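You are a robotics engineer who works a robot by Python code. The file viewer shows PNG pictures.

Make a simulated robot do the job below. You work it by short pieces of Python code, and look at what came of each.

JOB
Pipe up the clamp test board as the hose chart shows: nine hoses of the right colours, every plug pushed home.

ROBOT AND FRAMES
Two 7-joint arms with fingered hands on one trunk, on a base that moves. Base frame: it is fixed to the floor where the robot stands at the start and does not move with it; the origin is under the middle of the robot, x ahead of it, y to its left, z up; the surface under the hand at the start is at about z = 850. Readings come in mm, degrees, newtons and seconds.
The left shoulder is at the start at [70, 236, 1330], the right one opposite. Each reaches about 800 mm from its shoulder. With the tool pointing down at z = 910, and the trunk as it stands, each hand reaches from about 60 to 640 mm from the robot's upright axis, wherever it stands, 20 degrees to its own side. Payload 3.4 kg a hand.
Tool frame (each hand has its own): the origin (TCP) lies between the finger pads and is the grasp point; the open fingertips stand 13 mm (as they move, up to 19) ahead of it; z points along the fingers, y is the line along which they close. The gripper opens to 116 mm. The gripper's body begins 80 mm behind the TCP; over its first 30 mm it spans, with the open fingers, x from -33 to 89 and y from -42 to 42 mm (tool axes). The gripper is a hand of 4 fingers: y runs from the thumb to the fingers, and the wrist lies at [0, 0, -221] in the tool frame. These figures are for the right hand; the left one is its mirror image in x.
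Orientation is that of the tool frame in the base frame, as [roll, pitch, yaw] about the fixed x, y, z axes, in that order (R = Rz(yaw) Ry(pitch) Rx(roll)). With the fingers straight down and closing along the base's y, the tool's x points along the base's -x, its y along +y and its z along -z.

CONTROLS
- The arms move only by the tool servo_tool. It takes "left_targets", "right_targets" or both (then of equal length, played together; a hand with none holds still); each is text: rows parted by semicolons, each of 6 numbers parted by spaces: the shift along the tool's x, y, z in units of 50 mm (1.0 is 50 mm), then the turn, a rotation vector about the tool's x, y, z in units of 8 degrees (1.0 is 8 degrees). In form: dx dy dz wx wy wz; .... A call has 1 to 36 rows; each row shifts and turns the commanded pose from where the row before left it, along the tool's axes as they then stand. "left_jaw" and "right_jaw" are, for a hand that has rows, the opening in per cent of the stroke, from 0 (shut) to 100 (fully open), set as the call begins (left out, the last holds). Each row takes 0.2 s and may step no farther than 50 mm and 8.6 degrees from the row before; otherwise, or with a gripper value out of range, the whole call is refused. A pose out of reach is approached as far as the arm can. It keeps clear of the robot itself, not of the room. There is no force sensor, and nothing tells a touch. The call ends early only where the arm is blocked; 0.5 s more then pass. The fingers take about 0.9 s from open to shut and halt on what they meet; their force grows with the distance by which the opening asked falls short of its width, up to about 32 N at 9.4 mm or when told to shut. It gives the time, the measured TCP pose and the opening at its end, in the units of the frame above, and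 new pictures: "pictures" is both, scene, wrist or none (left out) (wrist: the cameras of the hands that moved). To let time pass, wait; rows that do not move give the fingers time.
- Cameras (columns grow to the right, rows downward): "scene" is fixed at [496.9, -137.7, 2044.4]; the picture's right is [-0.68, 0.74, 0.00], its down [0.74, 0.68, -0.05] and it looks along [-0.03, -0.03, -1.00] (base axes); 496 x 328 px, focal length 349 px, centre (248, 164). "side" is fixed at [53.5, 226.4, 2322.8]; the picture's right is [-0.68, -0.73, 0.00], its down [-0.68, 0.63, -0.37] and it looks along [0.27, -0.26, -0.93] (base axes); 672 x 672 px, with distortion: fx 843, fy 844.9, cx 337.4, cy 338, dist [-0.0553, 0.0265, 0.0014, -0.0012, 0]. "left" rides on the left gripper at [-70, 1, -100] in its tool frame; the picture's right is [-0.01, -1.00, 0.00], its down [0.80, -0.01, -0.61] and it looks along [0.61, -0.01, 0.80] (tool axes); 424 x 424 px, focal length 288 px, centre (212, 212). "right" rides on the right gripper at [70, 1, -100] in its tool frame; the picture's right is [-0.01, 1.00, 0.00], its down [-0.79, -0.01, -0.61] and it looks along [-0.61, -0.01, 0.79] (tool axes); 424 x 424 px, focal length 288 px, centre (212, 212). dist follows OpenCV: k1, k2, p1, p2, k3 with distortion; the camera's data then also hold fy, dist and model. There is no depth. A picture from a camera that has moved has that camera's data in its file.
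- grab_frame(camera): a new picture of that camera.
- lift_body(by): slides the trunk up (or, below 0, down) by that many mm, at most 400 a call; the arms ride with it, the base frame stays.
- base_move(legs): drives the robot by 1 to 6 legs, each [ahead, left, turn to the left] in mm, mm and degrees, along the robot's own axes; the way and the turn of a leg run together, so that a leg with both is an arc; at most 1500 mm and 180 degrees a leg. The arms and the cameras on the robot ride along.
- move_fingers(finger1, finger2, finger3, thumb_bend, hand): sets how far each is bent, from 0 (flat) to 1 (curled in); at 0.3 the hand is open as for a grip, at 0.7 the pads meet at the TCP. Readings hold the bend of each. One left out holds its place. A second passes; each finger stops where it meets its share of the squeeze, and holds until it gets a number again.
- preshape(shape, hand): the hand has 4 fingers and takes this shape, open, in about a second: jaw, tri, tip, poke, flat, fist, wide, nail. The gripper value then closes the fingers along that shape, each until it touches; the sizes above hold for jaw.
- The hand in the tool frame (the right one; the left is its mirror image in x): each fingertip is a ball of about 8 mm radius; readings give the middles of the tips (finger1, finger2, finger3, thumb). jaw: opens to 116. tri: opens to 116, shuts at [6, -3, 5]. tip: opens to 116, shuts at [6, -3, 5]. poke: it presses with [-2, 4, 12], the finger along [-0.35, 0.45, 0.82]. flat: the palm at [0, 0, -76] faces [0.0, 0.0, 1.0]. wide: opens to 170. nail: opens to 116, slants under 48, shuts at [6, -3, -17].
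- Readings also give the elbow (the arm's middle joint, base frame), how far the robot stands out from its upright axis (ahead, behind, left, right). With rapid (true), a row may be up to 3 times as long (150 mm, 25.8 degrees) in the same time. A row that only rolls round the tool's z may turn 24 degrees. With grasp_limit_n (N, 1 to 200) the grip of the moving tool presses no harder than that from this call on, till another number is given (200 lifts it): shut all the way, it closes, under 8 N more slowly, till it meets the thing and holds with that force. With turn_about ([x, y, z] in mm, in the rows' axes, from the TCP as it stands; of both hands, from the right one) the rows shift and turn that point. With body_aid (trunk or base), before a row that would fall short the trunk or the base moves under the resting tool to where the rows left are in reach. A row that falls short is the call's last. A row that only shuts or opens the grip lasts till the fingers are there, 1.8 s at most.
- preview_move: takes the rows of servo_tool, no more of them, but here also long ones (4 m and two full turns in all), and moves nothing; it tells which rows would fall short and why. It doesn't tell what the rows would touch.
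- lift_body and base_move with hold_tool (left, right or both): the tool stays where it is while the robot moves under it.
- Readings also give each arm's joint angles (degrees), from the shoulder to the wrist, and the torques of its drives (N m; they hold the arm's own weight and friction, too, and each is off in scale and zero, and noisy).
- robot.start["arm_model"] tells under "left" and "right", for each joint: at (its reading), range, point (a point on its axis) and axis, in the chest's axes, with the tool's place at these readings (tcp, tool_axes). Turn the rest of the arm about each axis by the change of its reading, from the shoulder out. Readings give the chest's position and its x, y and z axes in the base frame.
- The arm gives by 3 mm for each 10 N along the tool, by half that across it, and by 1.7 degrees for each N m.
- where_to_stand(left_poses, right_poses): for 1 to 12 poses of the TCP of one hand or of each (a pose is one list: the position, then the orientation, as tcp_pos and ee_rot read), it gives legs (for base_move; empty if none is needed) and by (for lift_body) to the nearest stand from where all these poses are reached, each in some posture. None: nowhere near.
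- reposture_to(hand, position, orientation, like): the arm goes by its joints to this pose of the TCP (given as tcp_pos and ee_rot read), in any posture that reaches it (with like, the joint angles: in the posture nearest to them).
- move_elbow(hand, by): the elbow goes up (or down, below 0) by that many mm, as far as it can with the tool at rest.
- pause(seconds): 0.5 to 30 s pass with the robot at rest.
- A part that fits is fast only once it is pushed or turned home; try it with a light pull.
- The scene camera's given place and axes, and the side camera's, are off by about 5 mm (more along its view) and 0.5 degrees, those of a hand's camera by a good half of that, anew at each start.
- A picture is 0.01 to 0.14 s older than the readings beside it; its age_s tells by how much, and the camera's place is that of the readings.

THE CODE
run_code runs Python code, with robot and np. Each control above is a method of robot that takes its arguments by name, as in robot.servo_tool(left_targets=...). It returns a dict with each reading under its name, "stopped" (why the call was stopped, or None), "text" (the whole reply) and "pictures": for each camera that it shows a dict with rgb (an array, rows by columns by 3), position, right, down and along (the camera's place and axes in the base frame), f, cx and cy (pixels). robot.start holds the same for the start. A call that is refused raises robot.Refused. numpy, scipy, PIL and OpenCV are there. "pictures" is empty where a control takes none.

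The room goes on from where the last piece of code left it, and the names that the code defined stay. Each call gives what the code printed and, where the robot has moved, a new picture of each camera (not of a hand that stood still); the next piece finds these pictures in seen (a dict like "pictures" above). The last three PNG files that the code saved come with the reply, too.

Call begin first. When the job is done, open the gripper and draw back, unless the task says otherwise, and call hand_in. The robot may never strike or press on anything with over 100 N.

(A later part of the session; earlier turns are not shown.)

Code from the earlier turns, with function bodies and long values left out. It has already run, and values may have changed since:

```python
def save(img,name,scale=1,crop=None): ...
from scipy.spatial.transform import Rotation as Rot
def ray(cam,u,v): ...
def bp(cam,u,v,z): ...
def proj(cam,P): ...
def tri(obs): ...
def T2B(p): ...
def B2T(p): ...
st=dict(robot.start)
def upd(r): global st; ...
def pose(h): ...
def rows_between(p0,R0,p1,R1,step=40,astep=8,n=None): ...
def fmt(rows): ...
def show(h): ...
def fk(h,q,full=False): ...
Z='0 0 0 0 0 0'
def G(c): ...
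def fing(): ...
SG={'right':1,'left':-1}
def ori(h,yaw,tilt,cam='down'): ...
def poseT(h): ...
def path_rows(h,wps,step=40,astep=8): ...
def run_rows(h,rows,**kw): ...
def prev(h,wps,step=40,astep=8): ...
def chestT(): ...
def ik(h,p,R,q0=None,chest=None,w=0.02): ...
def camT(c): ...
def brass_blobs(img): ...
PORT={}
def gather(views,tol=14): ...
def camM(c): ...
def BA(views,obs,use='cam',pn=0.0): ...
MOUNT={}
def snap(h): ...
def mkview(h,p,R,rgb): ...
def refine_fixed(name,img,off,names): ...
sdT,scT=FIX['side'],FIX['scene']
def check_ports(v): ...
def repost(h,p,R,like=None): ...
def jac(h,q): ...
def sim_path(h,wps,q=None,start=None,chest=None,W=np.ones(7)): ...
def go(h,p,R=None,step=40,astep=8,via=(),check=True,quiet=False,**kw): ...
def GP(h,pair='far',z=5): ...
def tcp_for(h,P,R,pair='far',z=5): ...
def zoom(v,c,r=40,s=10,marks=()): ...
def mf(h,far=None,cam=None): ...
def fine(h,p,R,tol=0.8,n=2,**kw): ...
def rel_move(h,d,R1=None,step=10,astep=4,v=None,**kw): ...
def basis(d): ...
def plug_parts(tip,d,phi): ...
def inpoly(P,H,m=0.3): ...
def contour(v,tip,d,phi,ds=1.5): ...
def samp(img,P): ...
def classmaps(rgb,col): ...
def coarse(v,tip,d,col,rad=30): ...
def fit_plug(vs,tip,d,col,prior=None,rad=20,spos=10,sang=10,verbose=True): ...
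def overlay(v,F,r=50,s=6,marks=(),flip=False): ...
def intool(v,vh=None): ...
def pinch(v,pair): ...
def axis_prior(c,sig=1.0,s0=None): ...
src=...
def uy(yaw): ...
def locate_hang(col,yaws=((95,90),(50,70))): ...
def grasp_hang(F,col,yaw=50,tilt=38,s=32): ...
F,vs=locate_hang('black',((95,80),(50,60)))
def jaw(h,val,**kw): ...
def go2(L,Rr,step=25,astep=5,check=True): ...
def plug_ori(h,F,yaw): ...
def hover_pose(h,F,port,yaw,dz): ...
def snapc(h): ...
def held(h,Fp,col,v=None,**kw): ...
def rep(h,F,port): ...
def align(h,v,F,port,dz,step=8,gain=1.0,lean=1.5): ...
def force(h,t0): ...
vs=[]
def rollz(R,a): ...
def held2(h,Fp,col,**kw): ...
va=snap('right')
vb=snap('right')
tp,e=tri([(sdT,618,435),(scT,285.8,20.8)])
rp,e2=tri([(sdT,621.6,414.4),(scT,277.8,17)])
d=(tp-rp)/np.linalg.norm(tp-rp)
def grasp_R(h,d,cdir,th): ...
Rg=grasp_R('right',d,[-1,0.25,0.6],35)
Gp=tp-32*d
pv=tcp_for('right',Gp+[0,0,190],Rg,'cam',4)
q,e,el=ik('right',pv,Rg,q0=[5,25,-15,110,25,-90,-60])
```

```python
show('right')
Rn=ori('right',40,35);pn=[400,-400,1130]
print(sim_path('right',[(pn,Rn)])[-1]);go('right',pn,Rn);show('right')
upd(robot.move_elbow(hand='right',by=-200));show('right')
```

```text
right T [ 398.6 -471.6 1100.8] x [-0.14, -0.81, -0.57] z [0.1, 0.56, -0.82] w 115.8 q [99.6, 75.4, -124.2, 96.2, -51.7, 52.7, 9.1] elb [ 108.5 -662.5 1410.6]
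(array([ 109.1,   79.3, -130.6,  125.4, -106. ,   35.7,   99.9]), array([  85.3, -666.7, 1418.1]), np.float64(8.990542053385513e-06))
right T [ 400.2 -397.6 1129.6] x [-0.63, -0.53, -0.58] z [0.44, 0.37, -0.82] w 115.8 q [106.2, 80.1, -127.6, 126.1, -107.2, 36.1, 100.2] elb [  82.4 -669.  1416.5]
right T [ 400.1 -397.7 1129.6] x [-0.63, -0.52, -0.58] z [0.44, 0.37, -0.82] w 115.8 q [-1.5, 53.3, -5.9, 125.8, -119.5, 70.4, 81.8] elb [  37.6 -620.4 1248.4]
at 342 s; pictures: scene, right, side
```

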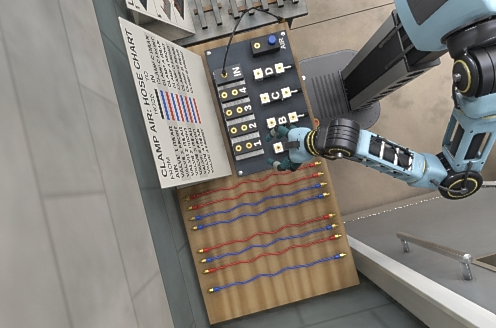

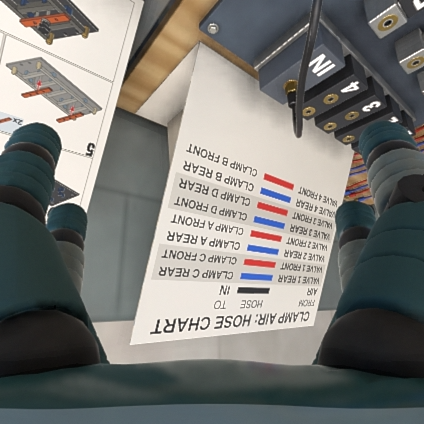

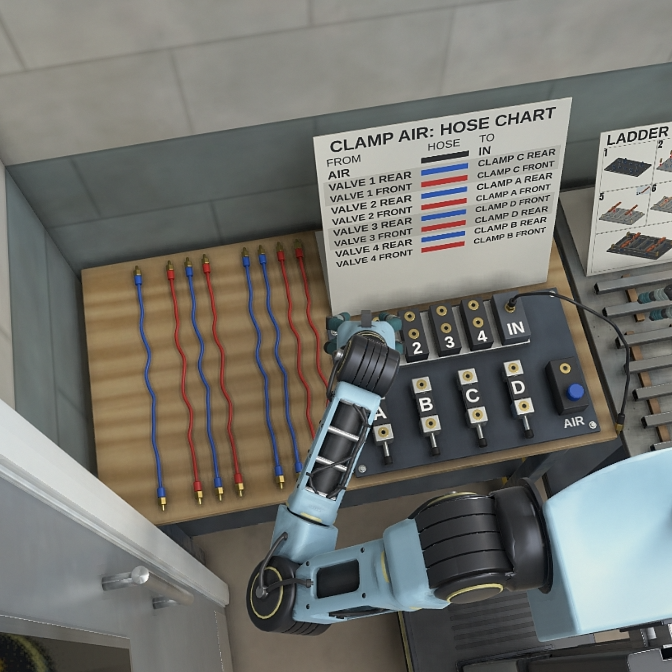

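```python
def unflip(h):
    q=np.array(st[h+'_joint angles']);p,R=poseT(h)
    q2=q.copy();q2[4]-=180*np.sign(q[4]);q2[5]*=-1;q2[6]-=180*np.sign(q[6]);return repost(h,p,R,q2)
try: unflip('right')
except robot.Refused as e: print(e)
wp=[(tcp_for('right',Gp+[-25,35,160],Rg,'cam',4),Rg),(tcp_for('right',Gp+[-25,35,75],Rg,'cam',4),Rg)]
print(sim_path('right',wp)[-1],prev('right',wp))
go('right',*wp[1],via=wp[:1],step=25);vs=[snap('right')]
go('right',tcp_for('right',Gp+[-25,-35,75],Rg,'cam',4),Rg,step=25);vs.append(snap('right'))
show('right')
F=fit_plug(vs,tp,d,'black',rad=20,spos=6);print(F,np.round(F['d'],2).tolist())
save(np.hstack([overlay(v,F,70,6,flip=True) for v in vs]),'a.png')
```

```text
right T [ 399.5 -396.7 1128.7] x [-0.62, -0.52, -0.58] z [0.44, 0.37, -0.81] w 115.8 q [-1.4, 55.4, -6.8, 126.1, 61.2, -68.3, -97.1] elb [  36.  -627.5 1257.8]
(array([   3.7,   29.4,  -37.6,  109.9,   34.1, -100.5,  -33.8]), array([  51.5, -520.2, 1168.5]), np.float64(6.634105588223506e-07)) every row is in reach
right fingertips at the last pose, as now bent (base frame): [[64.0, -345.0, 944.0], [89.0, -372.0, 936.0], [-7.0, -462.0, 938.0], [-32.0, -435.0, 946.0]]
right T [ 244.4 -390.5  944.6] x [-0.95, 0.23, 0.19] z [-0.19, 0.03, -0.98] w 115.8 q [8.1, 48.8, -43.3, 112.5, 48.7, -89.3, -32.2] elb [  61.  -596.7 1219.9]
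{'tip': array([ 230.9, -345.6,  843.7]), 'd': array([-0.7,  0.2, -0.7]), 'phi': np.float64(0.9400079759464959), 'sc': [0.87, 0.94]} [-0.66, 0.16, -0.73]
at 350 s; pictures: scene, right, side, a.png
```

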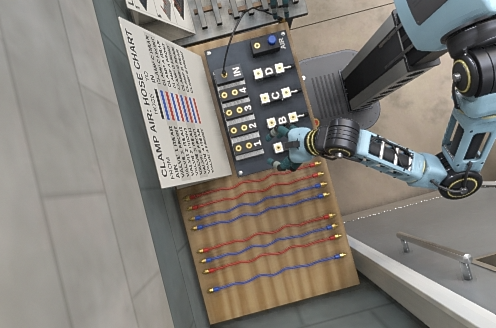

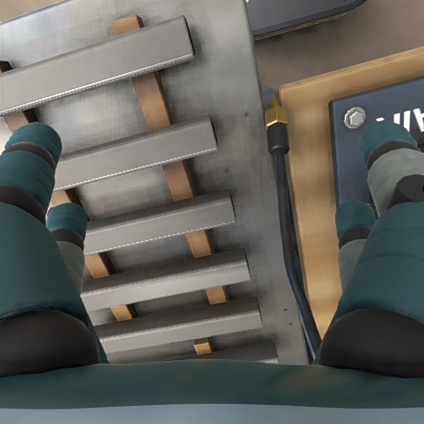

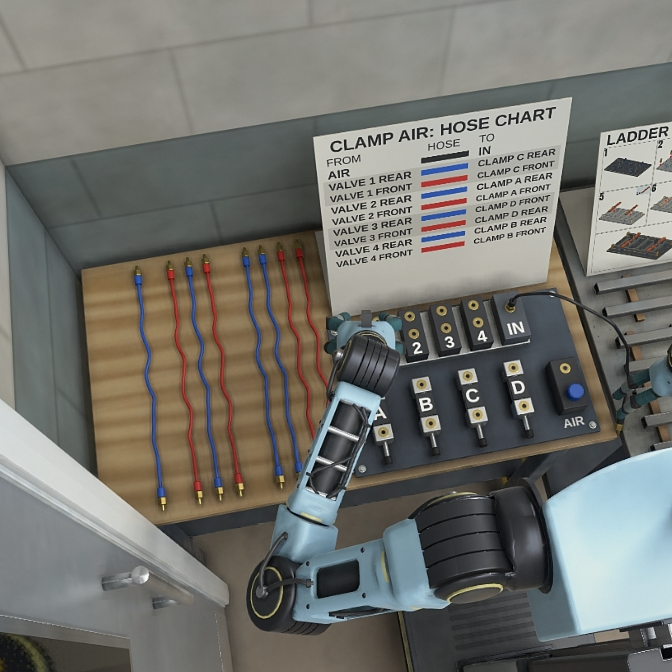

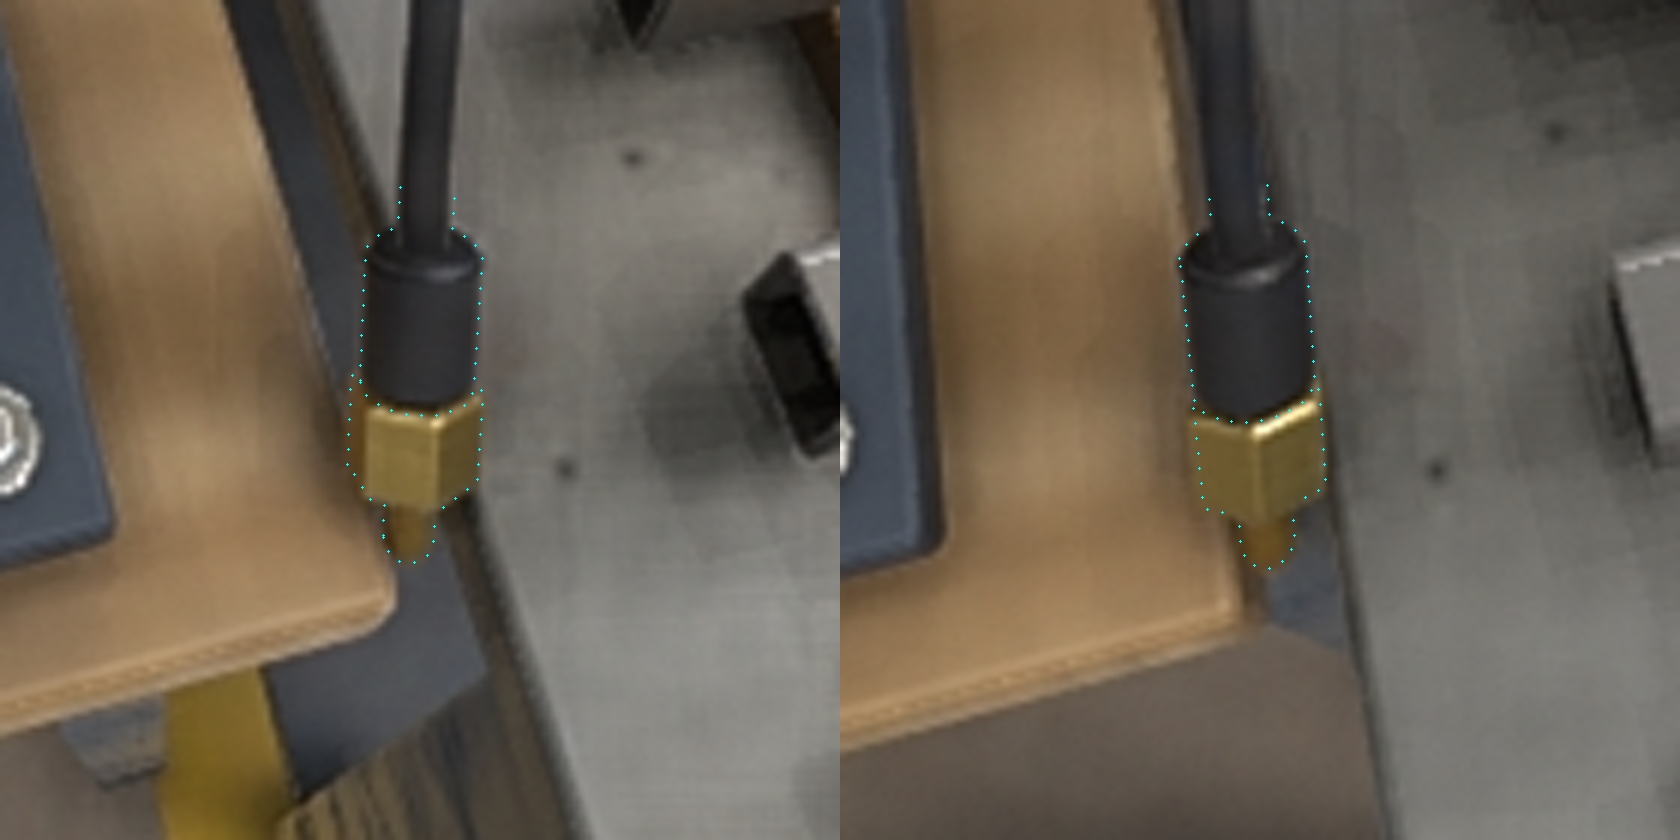

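```python
def inhand(h,F,pair):
    t=np.array(st[h+'_fingertips']);c=(t[1]+t[2])/2 if pair=='far' else (t[0]+t[3])/2
    w=c-F['tip'];s_=-w@F['d'];o=w+s_*F['d'];cd=np.array([F['d'][2]*SG[h],0,-F['d'][0]*SG[h]])
    print('  in hand: s %.1f  beyond pads %.1f  y %.1f  th %.1f  side lean %.1f  width %.1f sc %s'%(s_,o@cd,F['tip'][1],np.degrees(np.arctan2(F['d'][0]*SG[h],F['d'][2])),np.degrees(F['d'][1]),st[h+'_width'],F['sc']))
    return s_,o@cd
def approach(h,F,col,Rg,pair='cam',s=32,deeper=0.6,back=35,opening=20):
    d=F['d'];c=Rg[:,0]*SG[h];c=c-d*(c@d);c/=np.linalg.norm(c)
    gp=GP(h,pair,4.5);Gp=F['tip']-s*d-deeper*c;pg=Gp-Rg@gp
    go(h,pg+back*c,Rg,step=20,astep=6,**({} if opening is None else {h+'_jaw':opening}))
    v=snap(h);rel_move(h,pg+8*c-v['p'],Rg,v=v,step=12)
    v=snap(h);rel_move(h,pg-v['p'],v=v,step=5)
    for i in range(4):
        vv=[snap(h) for k in range(3)];v=mkview(h,np.mean([x['p'] for x in vv],0),vv[0]['R'],vv[0]['rgb'])
        F2=fit_plug([v],F['tip'],d,col,rad=8,spos=0.8,sang=2)
        e=v['R'].T@(F2['tip']-s*F2['d']-deeper*c-v['p'])-gp;ew=v['R']@e;print('  offset along %.1f toward cam %.1f y %.1f'%(ew@d,ew@c,e[1]),F2['sc'])
        if abs(ew@c)<0.8 and abs(e[1])<1.3 and abs(ew@d)<1.5: break
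        if i<3: rel_move(h,ew*0.8)
    return v,F2
def close(h,v,F2,col,pair='cam',final=2):
    jaw(h,12);jaw(h,final);upd(robot.pause(seconds=0.5))
    w=snap(h);Ft=fit_plug([intool(w)],v['R'].T@(F2['tip']-v['p']),v['R'].T@F2['d'],col,rad=6,spos=3,sang=4);inhand(h,Ft,pair)
    return w,Ft
Rg=grasp_R('right',F['d'],[-1,0.25,0.6],37)
v,F2=approach('right',F,'black',Rg)
w,FR=close('right',v,F2,'black')
save(np.hstack([overlay(v,F2,70,5,flip=True),overlay(intool(w),FR,70,5,flip=True)]),'a.png')
```

```text
offset along -1.2 toward cam 0.4 y -0.2 [0.94]
  jaw 12 14.0 [0.67, 0.7, 0.7, 0.65] [[19.3, 12.3, 3.6], [-18.9, 9.5, 1.6], [-19.3, -8.6, 2.2], [19.4, -14.1, 4.2]]
  jaw 2 11.2 [0.68, 0.72, 0.72, 0.66] [[19.0, 10.5, 4.8], [-19.6, 5.6, 1.0], [-19.1, -5.7, 1.5], [19.1, -11.7, 2.9]]
  in hand: s 30.4  beyond pads -3.9  y -0.8  th 35.3  side lean -0.2  width 11.0 sc [0.99]
at 357 s; pictures: scene, right, side, a.png
```

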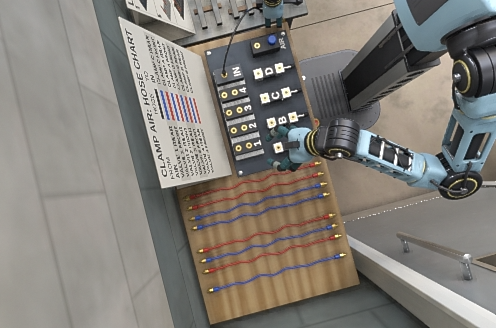

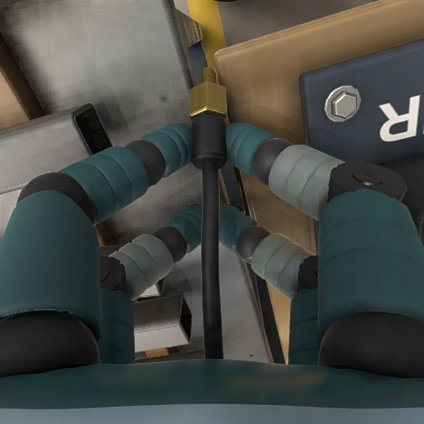

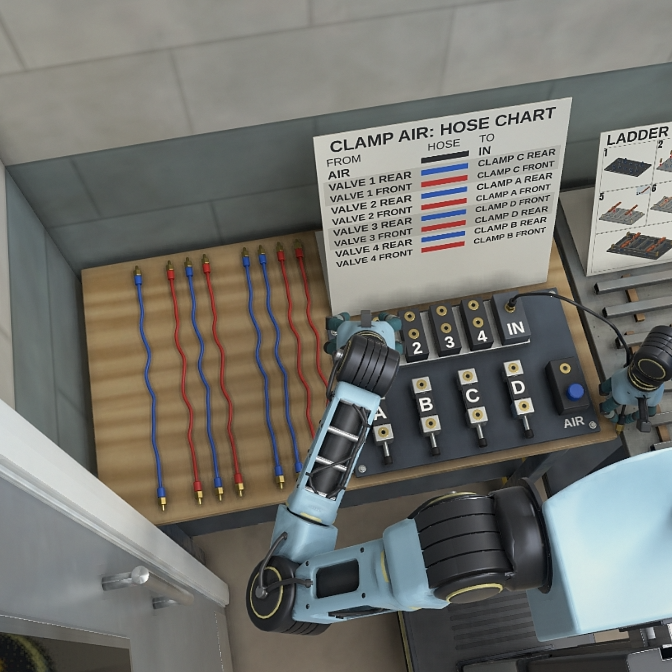

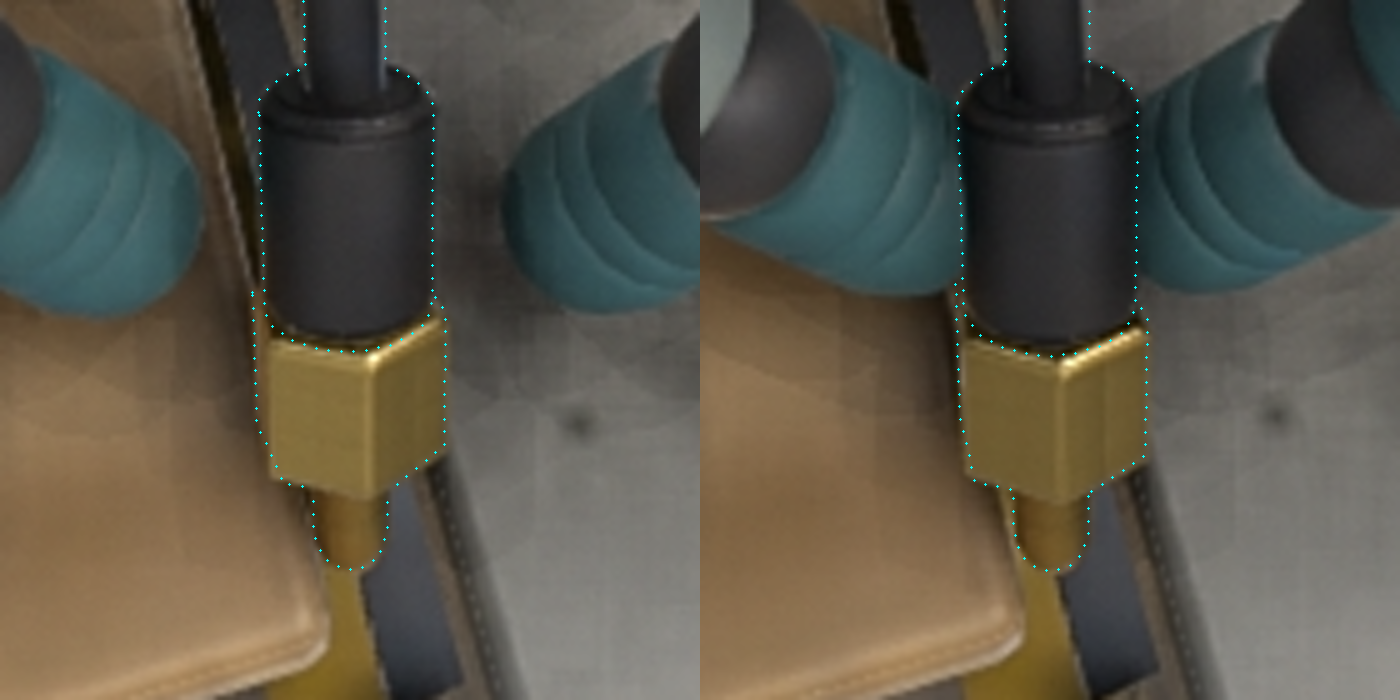

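```python
def close(h,v,F2,col,pair='cam',steps=(12,7)):
    Ft=dict(tip=v['R'].T@(F2['tip']-v['p']),d=v['R'].T@F2['d'])
    for j in steps:
        upd(robot.servo_tool(**{h+'_targets':Z+';'+Z,h+'_jaw':j}))
        w=snap(h);Ft=fit_plug([intool(w)],Ft['tip'],Ft['d'],col,rad=6,spos=3,sang=4);s_,o=inhand(h,Ft,pair)
    Ft['beyond']=o;Ft['s']=s_
    return w,Ft
jaw('right',20)
c=Rg[:,0]-F['d']*(Rg[:,0]@F['d']);c/=np.linalg.norm(c)
rel_move('right',1.1*c)
v=snap('right');F2=fit_plug([v],F['tip'],F['d'],'black',rad=8,spos=2,sang=2)
inhand('right',dict(tip=v['R'].T@(F2['tip']-v['p']),d=v['R'].T@F2['d'],sc=F2['sc']),'cam')
w,FR=close('right',v,F2,'black',steps=(12,7,4))
save(np.hstack([overlay(v,F2,70,5,flip=True),overlay(intool(w),FR,70,5,flip=True)]),'a.png')
```

```text
jaw 20 22.5 [0.63, 0.62, 0.62, 0.62] [[19.2, 18.7, 4.1], [-18.3, 19.0, 5.1], [-19.0, -19.2, 5.0], [18.8, -18.8, 4.5]]
  in hand: s 31.3  beyond pads -4.5  y -0.5  th 33.9  side lean -1.3  width 23.0 sc [0.92]
  in hand: s 28.9  beyond pads -13.1  y -1.4  th 28.3  side lean -1.5  width 12.1 sc [0.7]
  in hand: s 32.8  beyond pads -16.3  y -2.7  th 30.4  side lean -2.2  width 6.7 sc [0.57]
  in hand: s 32.6  beyond pads -17.0  y -3.1  th 28.1  side lean -3.0  width 3.7 sc [0.82]
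at 362 s; pictures: scene, right, side, a.png
```

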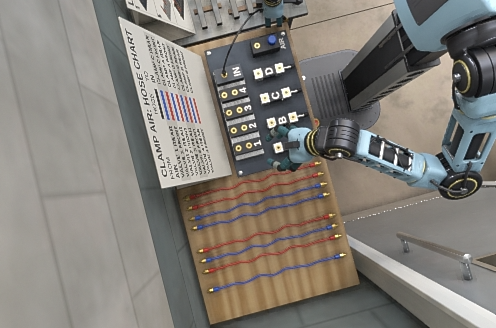

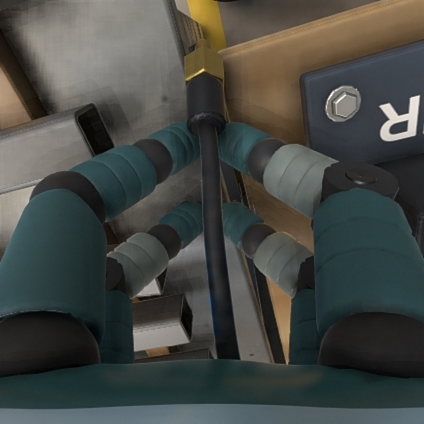

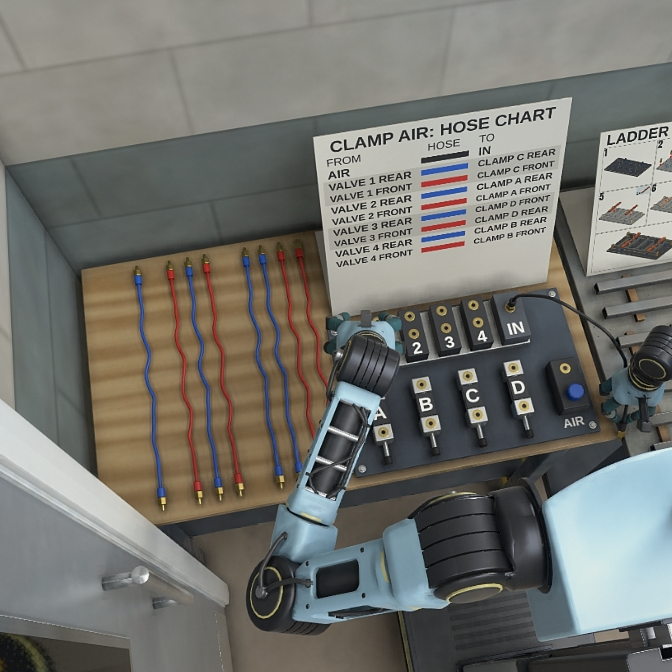

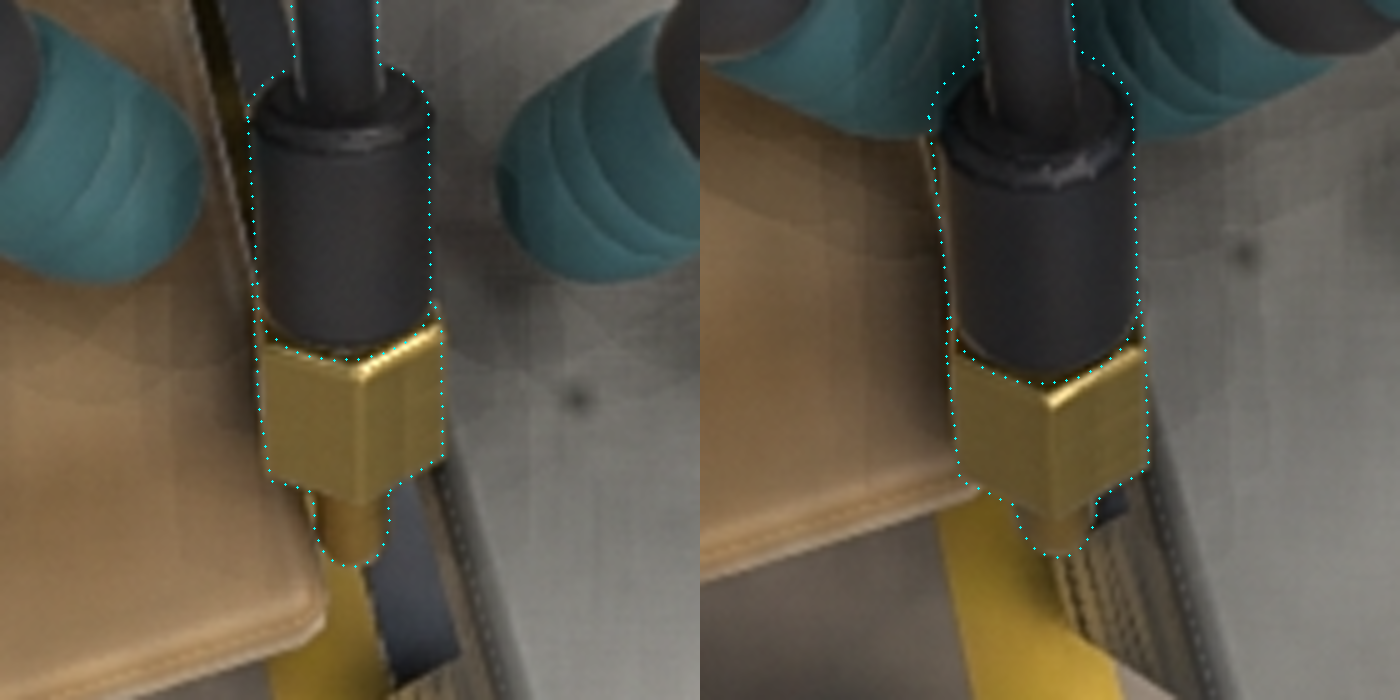

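```python
jaw('right',25)
c=Rg[:,0]-F['d']*(Rg[:,0]@F['d']);c/=np.linalg.norm(c)
p,R=poseT('right');go('right',p+55*c,None,step=12)
yv=Rg[:,1];vs=[]
for sgn in(1,-1):
    go('right',p+55*c+sgn*35*yv,None,step=20,right_jaw=60);vs.append(snap('right'))
F=fit_plug(vs,F['tip'],F['d'],'black',rad=40,spos=10);print(F,np.round(F['d'],2).tolist())
def hexoff(F,c):
    "angle from the camera side c to the nearest nut corner, about d"
    e1,e2=basis(F['d']);a=np.degrees(F['phi']-np.arctan2(c@e2,c@e1));return (a+30)%60-30
Rg=grasp_R('right',F['d'],[-1,0.25,0.6],37);c=Rg[:,0]-F['d']*(Rg[:,0]@F['d']);c/=np.linalg.norm(c);print('hex',hexoff(F,c))
ims=[overlay(v,F,50,5,flip=True) for v in vs]
v,F2=approach('right',F,'black',Rg,deeper=0)
def meas(h,Ft,col,pair='cam',**kw):
    w=snap(h);k=dict(rad=6,spos=6,sang=3);k.update(kw)
    Ft=fit_plug([intool(w)],Ft['tip'],Ft['d'],col,**k);Ft['s'],Ft['beyond']=inhand(h,Ft,pair);print('     hex %.0f'%hexoff(Ft,np.array([SG[h],0,0.])));return w,Ft
w,Ft=meas('right',dict(tip=v['R'].T@(F2['tip']-v['p']),d=v['R'].T@F2['d']),'black');ims.append(overlay(intool(w),Ft,50,5,flip=True))
save(np.hstack(ims),'a.png')
```

```text
jaw 25 29.3 [0.6, 0.6, 0.6, 0.6] [[19.6, 21.8, 4.9], [-18.8, 22.3, 4.8], [-18.5, -23.1, 4.2], [18.1, -22.3, 5.0]]
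{'tip': array([ 220.3, -346.5,  844.1]), 'd': array([-0.6,  0.1, -0.8]), 'phi': np.float64(0.1143083958888012), 'sc': [0.79, 0.81]} [-0.59, 0.09, -0.81]
hex -5.107022961794229
  offset along 0.9 toward cam 0.4 y -1.2 [0.88]
  in hand: s 32.4  beyond pads -0.4  y -1.1  th 35.6  side lean 0.4  width 22.3 sc [0.88]
     hex 14
at 369 s; pictures: scene, right, side, a.png
```

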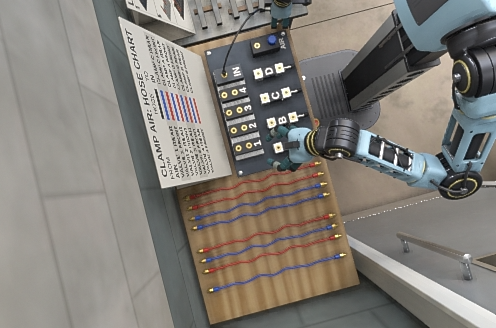

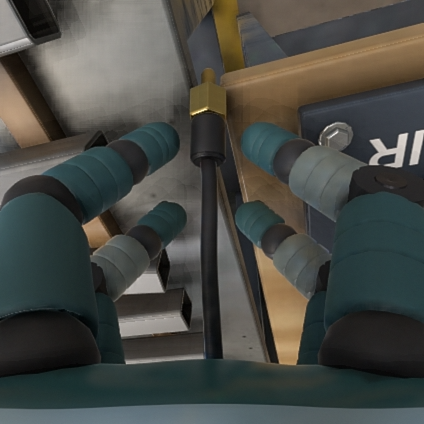

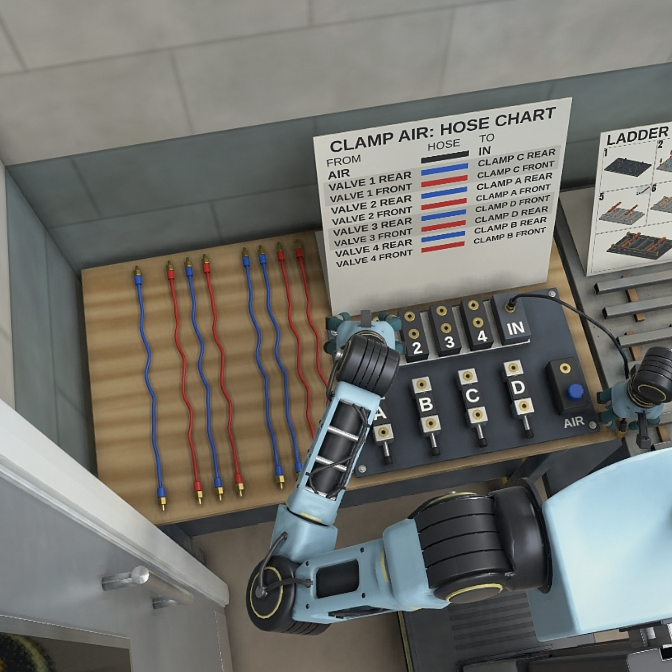

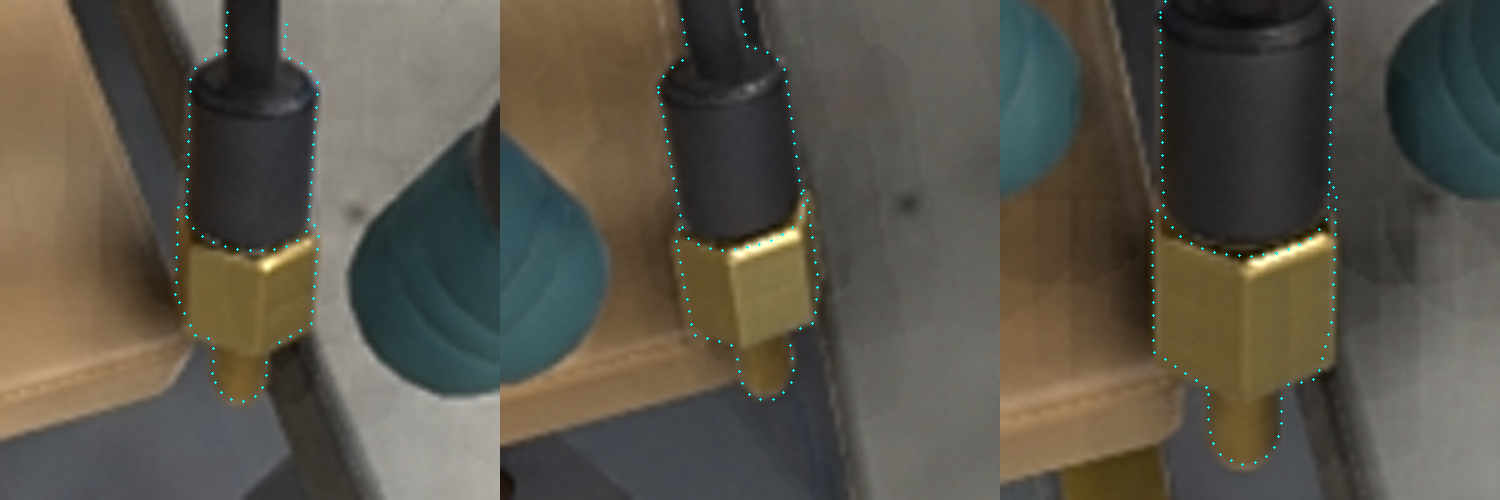

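```python
ims=[]
for lim in(5,10,16):
    upd(robot.servo_tool(right_targets=Z+';'+Z+';'+Z,right_jaw=0,grasp_limit_n=lim));upd(robot.pause(seconds=1));print(lim,st['right_bend'],st['right_fingertips'])
    w,Ft=meas('right',Ft,'black');ims.append(overlay(intool(w),Ft,55,5,flip=True))
    if abs(Ft['beyond'])>3: break
save(np.hstack(ims),'a.png')
```

```text
5 [0.66, 0.71, 0.71, 0.67] [[18.8, 13.4, 4.1], [-19.9, 6.0, 4.9], [-18.4, -6.3, 4.2], [19.6, -11.7, 5.4]]
  in hand: s 31.7  beyond pads -2.0  y -0.7  th 33.2  side lean -2.4  width 4.5 sc [0.94]
     hex 8
10 [0.67, 0.71, 0.71, 0.67] [[18.6, 13.0, 4.1], [-19.1, 4.4, 4.8], [-19.5, -4.1, 4.1], [19.8, -11.3, 4.0]]
  in hand: s 31.5  beyond pads -2.4  y -1.1  th 33.0  side lean -3.4  width 5.8 sc [0.87]
     hex 6
16 [0.67, 0.71, 0.71, 0.67] [[18.6, 13.0, 4.1], [-19.1, 4.4, 4.8], [-19.5, -4.1, 4.1], [18.7, -9.8, 4.3]]
  in hand: s 31.5  beyond pads -3.4  y -0.7  th 32.9  side lean -2.6  width 5.3 sc [0.86]
     hex 7
at 376 s; pictures: scene, right, side, a.png
```

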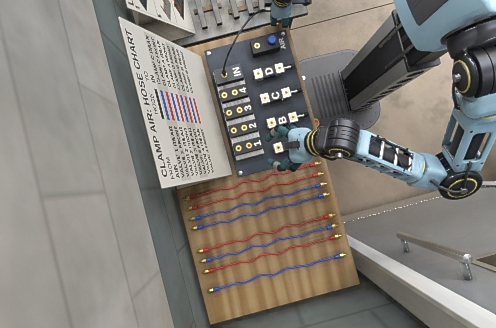

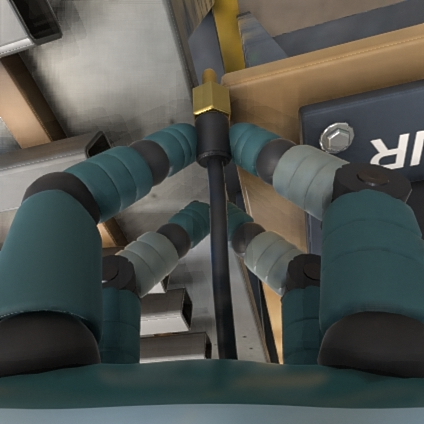

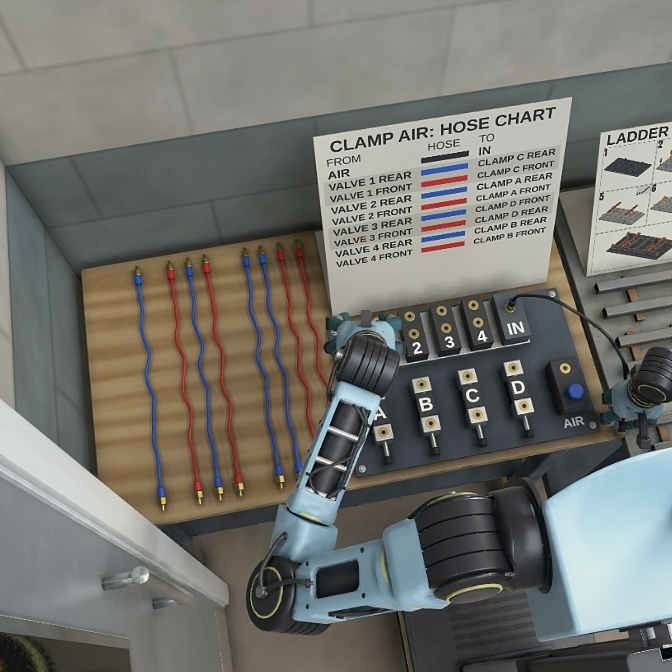

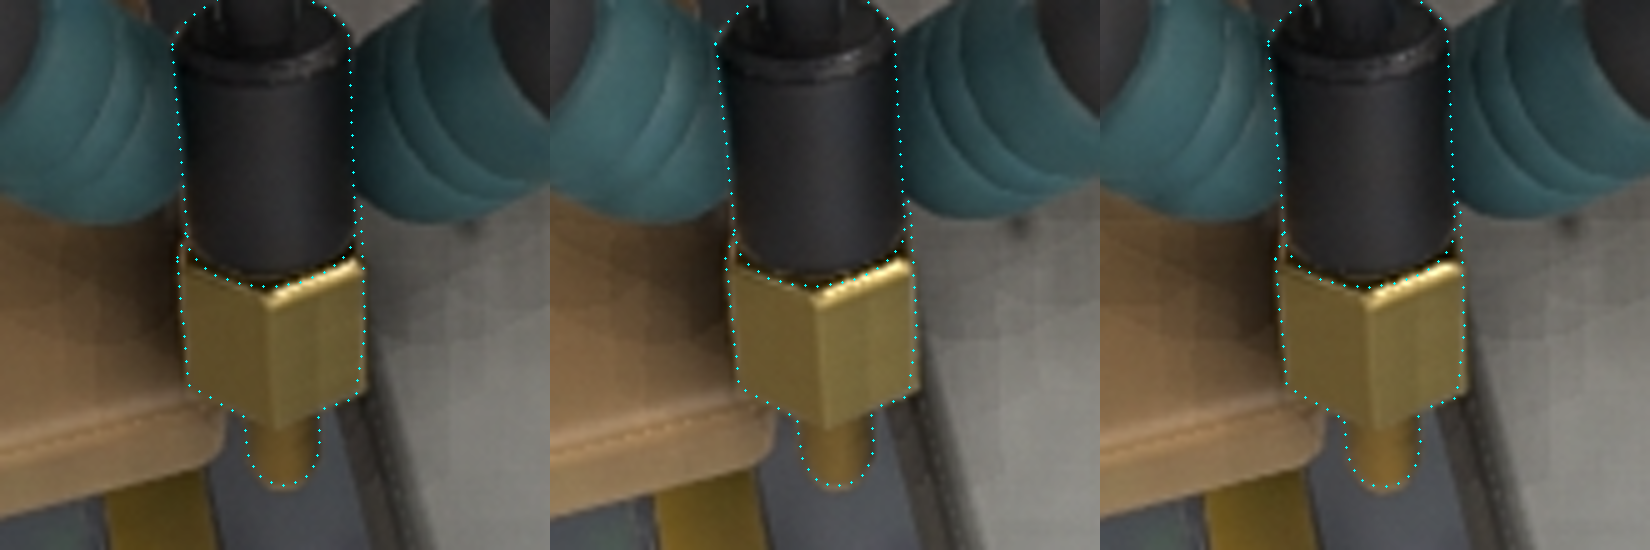

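```python
upd(robot.servo_tool(right_targets=Z,grasp_limit_n=12))
p,R=poseT('right');go('right',p+[10,0,60],None,step=10)
w,Ft=meas('right',Ft,'black')
pR,RR=hover_pose('right',Ft,'AIR',-5,35)
go('right',pR+[-30,-20,20],RR,step=15,astep=4);go('right',pR,RR,step=15);show('right')
w,Ft=meas('right',Ft,'black')
Ro=ori('left',-85,35);go('left',PORT['AIR']+[0,0,130]-215*uy(-85)-Ro@MOUNT['left'][0],Ro,left_jaw=100);show('left')
v,w,F4=held2('right',Ft,'black');rep('right',F4,'AIR');print(F4['sc'],v['cp'],w['cp']);inhand('right',F4,'cam')
save(np.hstack([overlay(intool(v),F4,70,5,flip=True),overlay(intool(w,v),F4,50,7,flip=True)]),'a.png')
```

```text
in hand: s 32.0  beyond pads -3.3  y -0.6  th 32.7  side lean -1.9  width 5.2 sc [0.94]
     hex 4
right T [ 371.3 -269.4  982.7] x [-0.83, 0.09, -0.55] z [0.55, -0.02, -0.84] w 5.2 q [14.9, 32.1, -59.4, 113.8, -1.1, -78.3, -20.5] elb [  88.4 -524.4 1179.5]
  in hand: s 32.4  beyond pads -3.0  y -0.4  th 32.5  side lean -1.6  width 5.2 sc [0.97]
     hex 4
left T [ 344.7 -164.4  989.4] x [0.07, -0.82, 0.58] z [0.05, -0.57, -0.82] w 115.4 q [17.7, 27.4, -47.3, 101.6, 53.8, -65.6, -132.0] elb [ 116.   180.  1178.6]
  tip-port [ 1.2 -1.1 36.8] lean [1.6 0.7] tool [38.7 -0.4 28.6] th 31.6 w 4.9
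[0.99, 0.57] [('V4R', [-2.2, 0.2])] [('DF', [-0.2, 1.3]), ('DR', [-0.1, 1.3]), ('AIR', [-0.2, 1.1])]
  in hand: s 31.7  beyond pads -4.0  y -0.4  th 31.6  side lean -1.0  width 4.9 sc [0.99, 0.57]
at 384 s; pictures: scene, right, left, side, a.png
```

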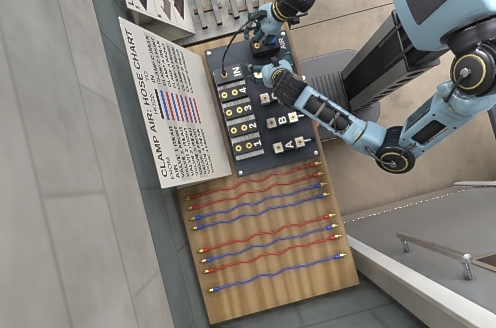

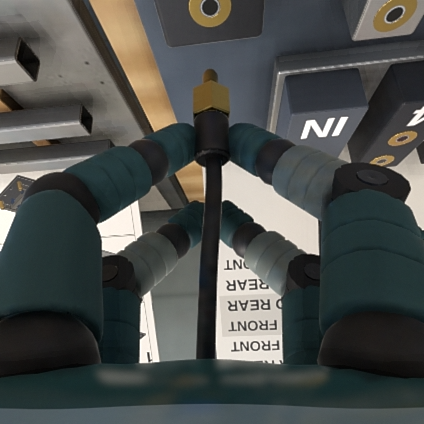

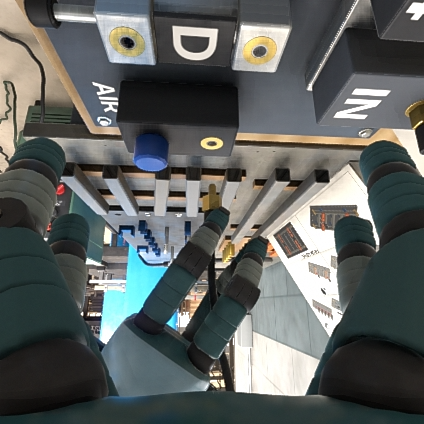

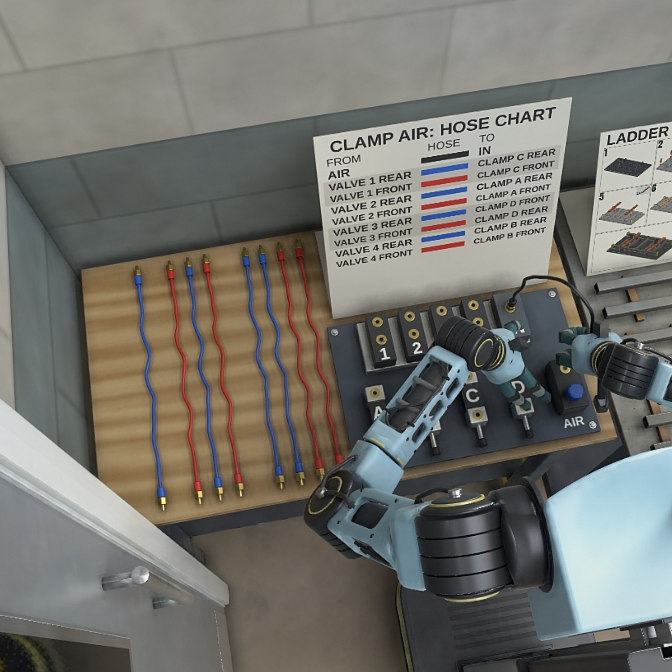

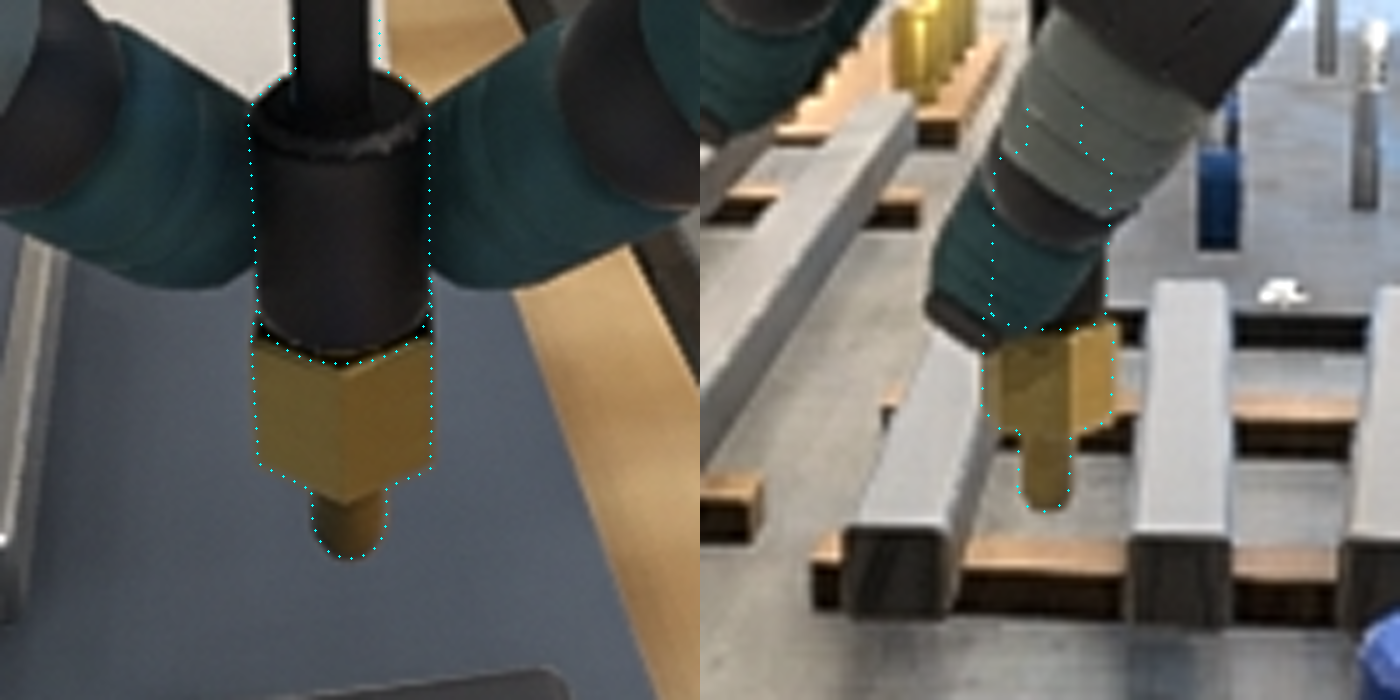

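```python
src=src.replace("def fit_plug(vs,tip,d,col,prior=None,rad=20,spos=10,sang=10,verbose=True):","def fit_plug(vs,tip,d,col,prior=None,rad=20,spos=10,sang=10,nostem=False):").replace("*(0.4 if k==3 else 1)","*(0.4 if k==3 else (0 if (k==0 and nostem) else 1))")
open('fit.py','w').write(src);exec(src)
def snapm(h,n=3):
    "port-corrected view, place averaged over n frames"
    vv=[snap(h) for k in range(n)];v=mkview(h,np.mean([x['p'] for x in vv],0),Rot.from_matrix([x['R'] for x in vv]).mean().as_matrix(),np.mean([x['rgb'] for x in vv],0).round().astype(np.uint8))
    return v
vv=[snap('right') for k in range(4)];print([x['p'] for x in vv])
def settle(h,F,port,col,dzs=(9,2.5),tol=0.7):
    v,F=held(h,F,col)
    for dz in dzs:
        for i in range(3):
            align(h,v,F,port,dz,gain=0.9);v,F=held(h,F,col);rep(h,F,port)
            if np.linalg.norm((F['wt']-PORT[port])[:2])<(tol if dz==dzs[-1] else 1.8): break
    return v,F
def push(h,F,port,col,steps,yaw,tq0,fw=0.0,pair='cam',ims=None):
    for dz in steps:
        rel_move(h,np.array([0,0,-dz])+fw*dz*uy(yaw),step=2);v,F=held(h,F,col,rad=0,nostem=True,spos=2,sang=3)
        e=F['wt']-PORT[port];print('  dz',dz,'tip',e,'F',force(h,tq0),'lean',np.degrees(F['wd'][:2]),end='');F['s'],F['beyond']=inhand(h,F,pair)
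        if ims is not None: ims.append(overlay(intool(v),F,55,4,[proj(v,PORT[port])],flip=True))
    return v,F
v,F5=settle('right',F4,'AIR','black')
ims=[overlay(intool(v),F5,55,4,[proj(v,PORT['AIR'])],flip=True)]
tq0=st['right_joint torques']
v,F5=push('right',F5,'AIR','black',(3,3,2),-5,tq0,ims=ims)
save(np.hstack(ims),'a.png')
```

```text
[array([ 370.6, -270.1,  982.3]), array([ 370.6, -270.1,  982.3]), array([ 370.6, -270.1,  982.3]), array([ 370.6, -270.1,  982.3])]
  tip-port [-1.8  1.1 10.3] lean [1.  0.9] tool [38.4 -0.3 29.8] th 32.1 w 4.9
  tip-port [ 0.7 -1.   9. ] lean [1.2 0.8] tool [38.4 -0.3 29.6] th 31.9 w 4.9
  tip-port [-0.7  0.7  3.4] lean [1.9 0.8] tool [38.3 -0.2 29.4] th 31.2 w 4.9
  tip-port [ 0.2 -0.3  0.9] lean [-1.6  0.2] tool [38.7 -0.3 29.6] th 32.6 w 4.9
  dz 3 tip [-0.   0.1 -1.1] F [ 1.4  0.2 -0.9] lean [-1.5 -0.5]  in hand: s 32.2  beyond pads -3.5  y -0.7  th 32.5  side lean -1.5  width 4.9 sc []
  dz 3 tip [-0.3  0.5 -2.3] F [ 1.3 -0.1  2.8] lean [-2.8 -0.4]  in hand: s 32.3  beyond pads -3.0  y -0.7  th 33.8  side lean -1.6  width 4.9 sc []
  dz 2 tip [ 0.2  0.3 -3.6] F [2.9 1.2 2.6] lean [-2.   0.4]  in hand: s 31.7  beyond pads -3.6  y -0.3  th 32.9  side lean -0.8  width 4.9 sc []
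at 390 s; pictures: scene, right, side, a.png
```

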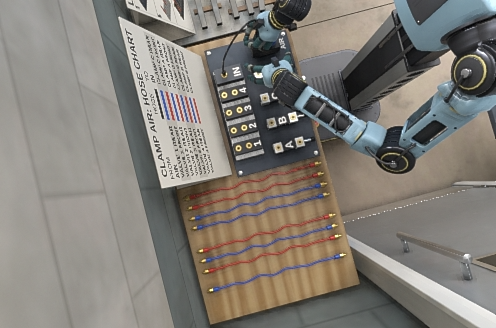

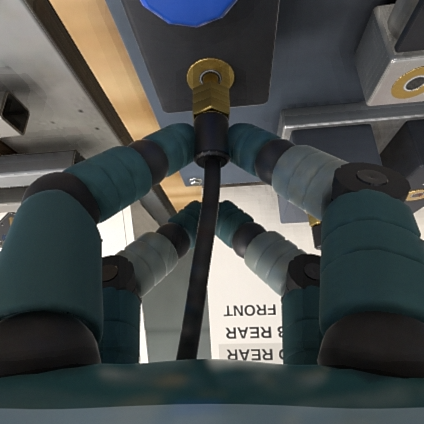

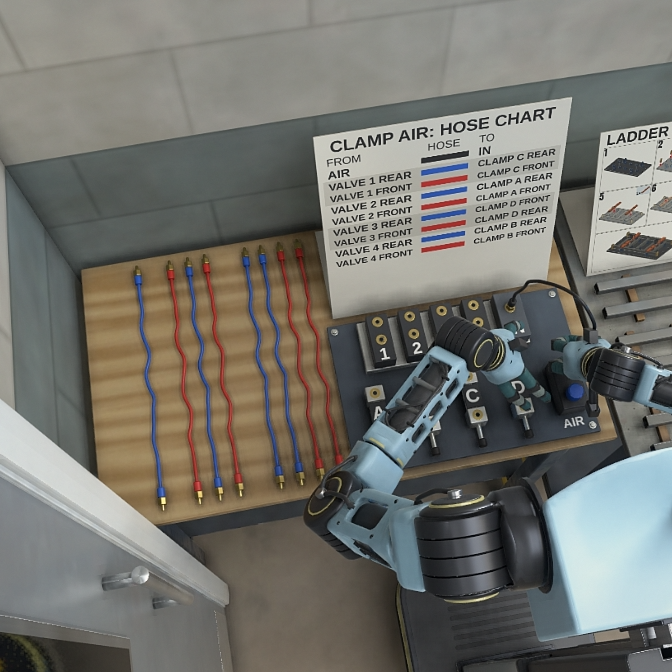

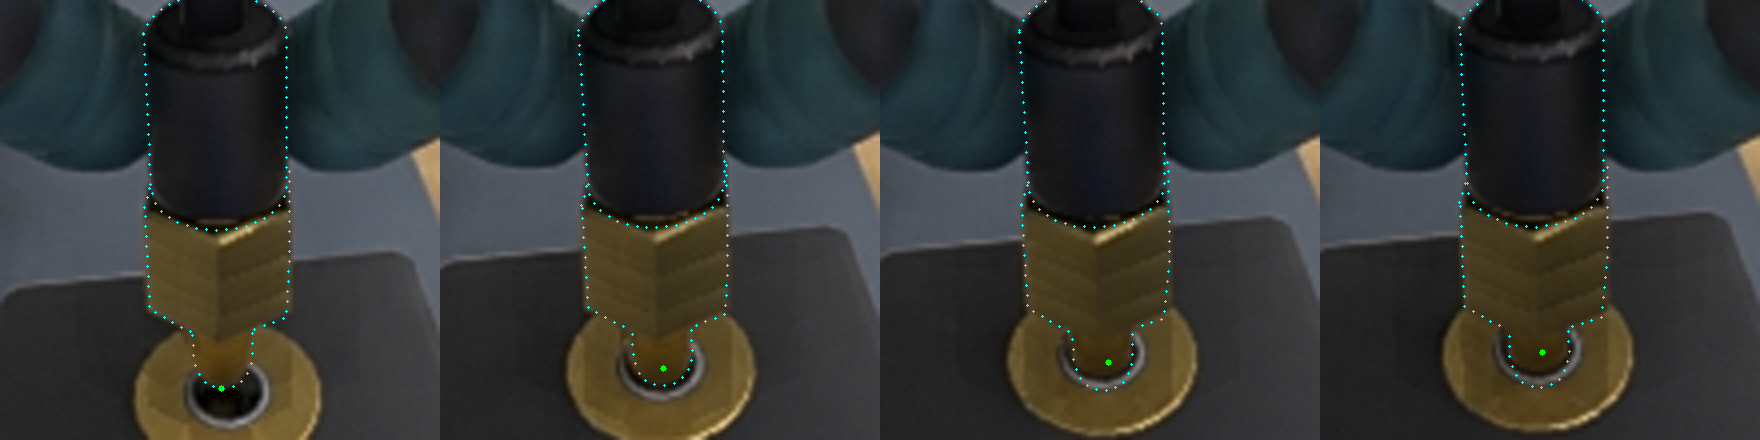

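```python
upd(robot.servo_tool(right_targets=Z,grasp_limit_n=22))
ims=[]
for i in range(8):
    v,F5=push('right',F5,'AIR','black',(2.5,),-5,tq0,ims=ims)
    if abs(F5['beyond'])>6 or force('right',tq0)[2]>24: break
while len(ims)%4: ims.append(ims[0]*0)
save(np.vstack([np.hstack(ims[i:i+4]) for i in range(0,len(ims),4)]),'a.png')
```

```text
dz 2.5 tip [-0.5  0.2 -4.9] F [4.7 2.  3. ] lean [-0.1  2. ]  in hand: s 31.7  beyond pads -4.0  y 0.3  th 31.2  side lean 0.9  width 5.3 sc []
  dz 2.5 tip [-1.2  0.9 -6.6] F [6.3 2.4 5.7] lean [-2.3  2.8]  in hand: s 31.8  beyond pads -3.5  y 0.6  th 33.4  side lean 1.6  width 5.4 sc []
  dz 2.5 tip [-2.5  0.7 -6.7] F [6.8 2.9 8.1] lean [-5.2  1.5]  in hand: s 31.3  beyond pads -3.9  y -0.2  th 36.3  side lean 0.1  width 5.3 sc []
  dz 2.5 tip [ -1.6   0.8 -11.1] F [4.  2.2 6.1] lean [-4.1  1.2]  in hand: s 31.4  beyond pads -3.9  y -0.3  th 35.0  side lean -0.2  width 5.3 sc []
  dz 2.5 tip [ -6.3   0.8 -10.9] F [ 4.5  1.5 11. ] lean [-10.9   2.2]  in hand: s 32.3  beyond pads -3.9  y 0.1  th 42.0  side lean 0.2  width 5.7 sc []
  dz 2.5 tip [ -8.    0.7 -11. ] F [ 7.3  0.9 12.3] lean [-15.1   1.4]  in hand: s 31.2  beyond pads -5.4  y -0.6  th 46.3  side lean -0.9  width 5.7 sc []
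  dz 2.5 tip [ -5.7   1.1 -12.7] F [15.4  3.   2.6] lean [-5.3  1.6]  in hand: s 22.1  beyond pads -12.0  y 0.5  th 36.5  side lean -0.0  width 0.0 sc []
at 397 s; pictures: scene, right, side, a.png
```

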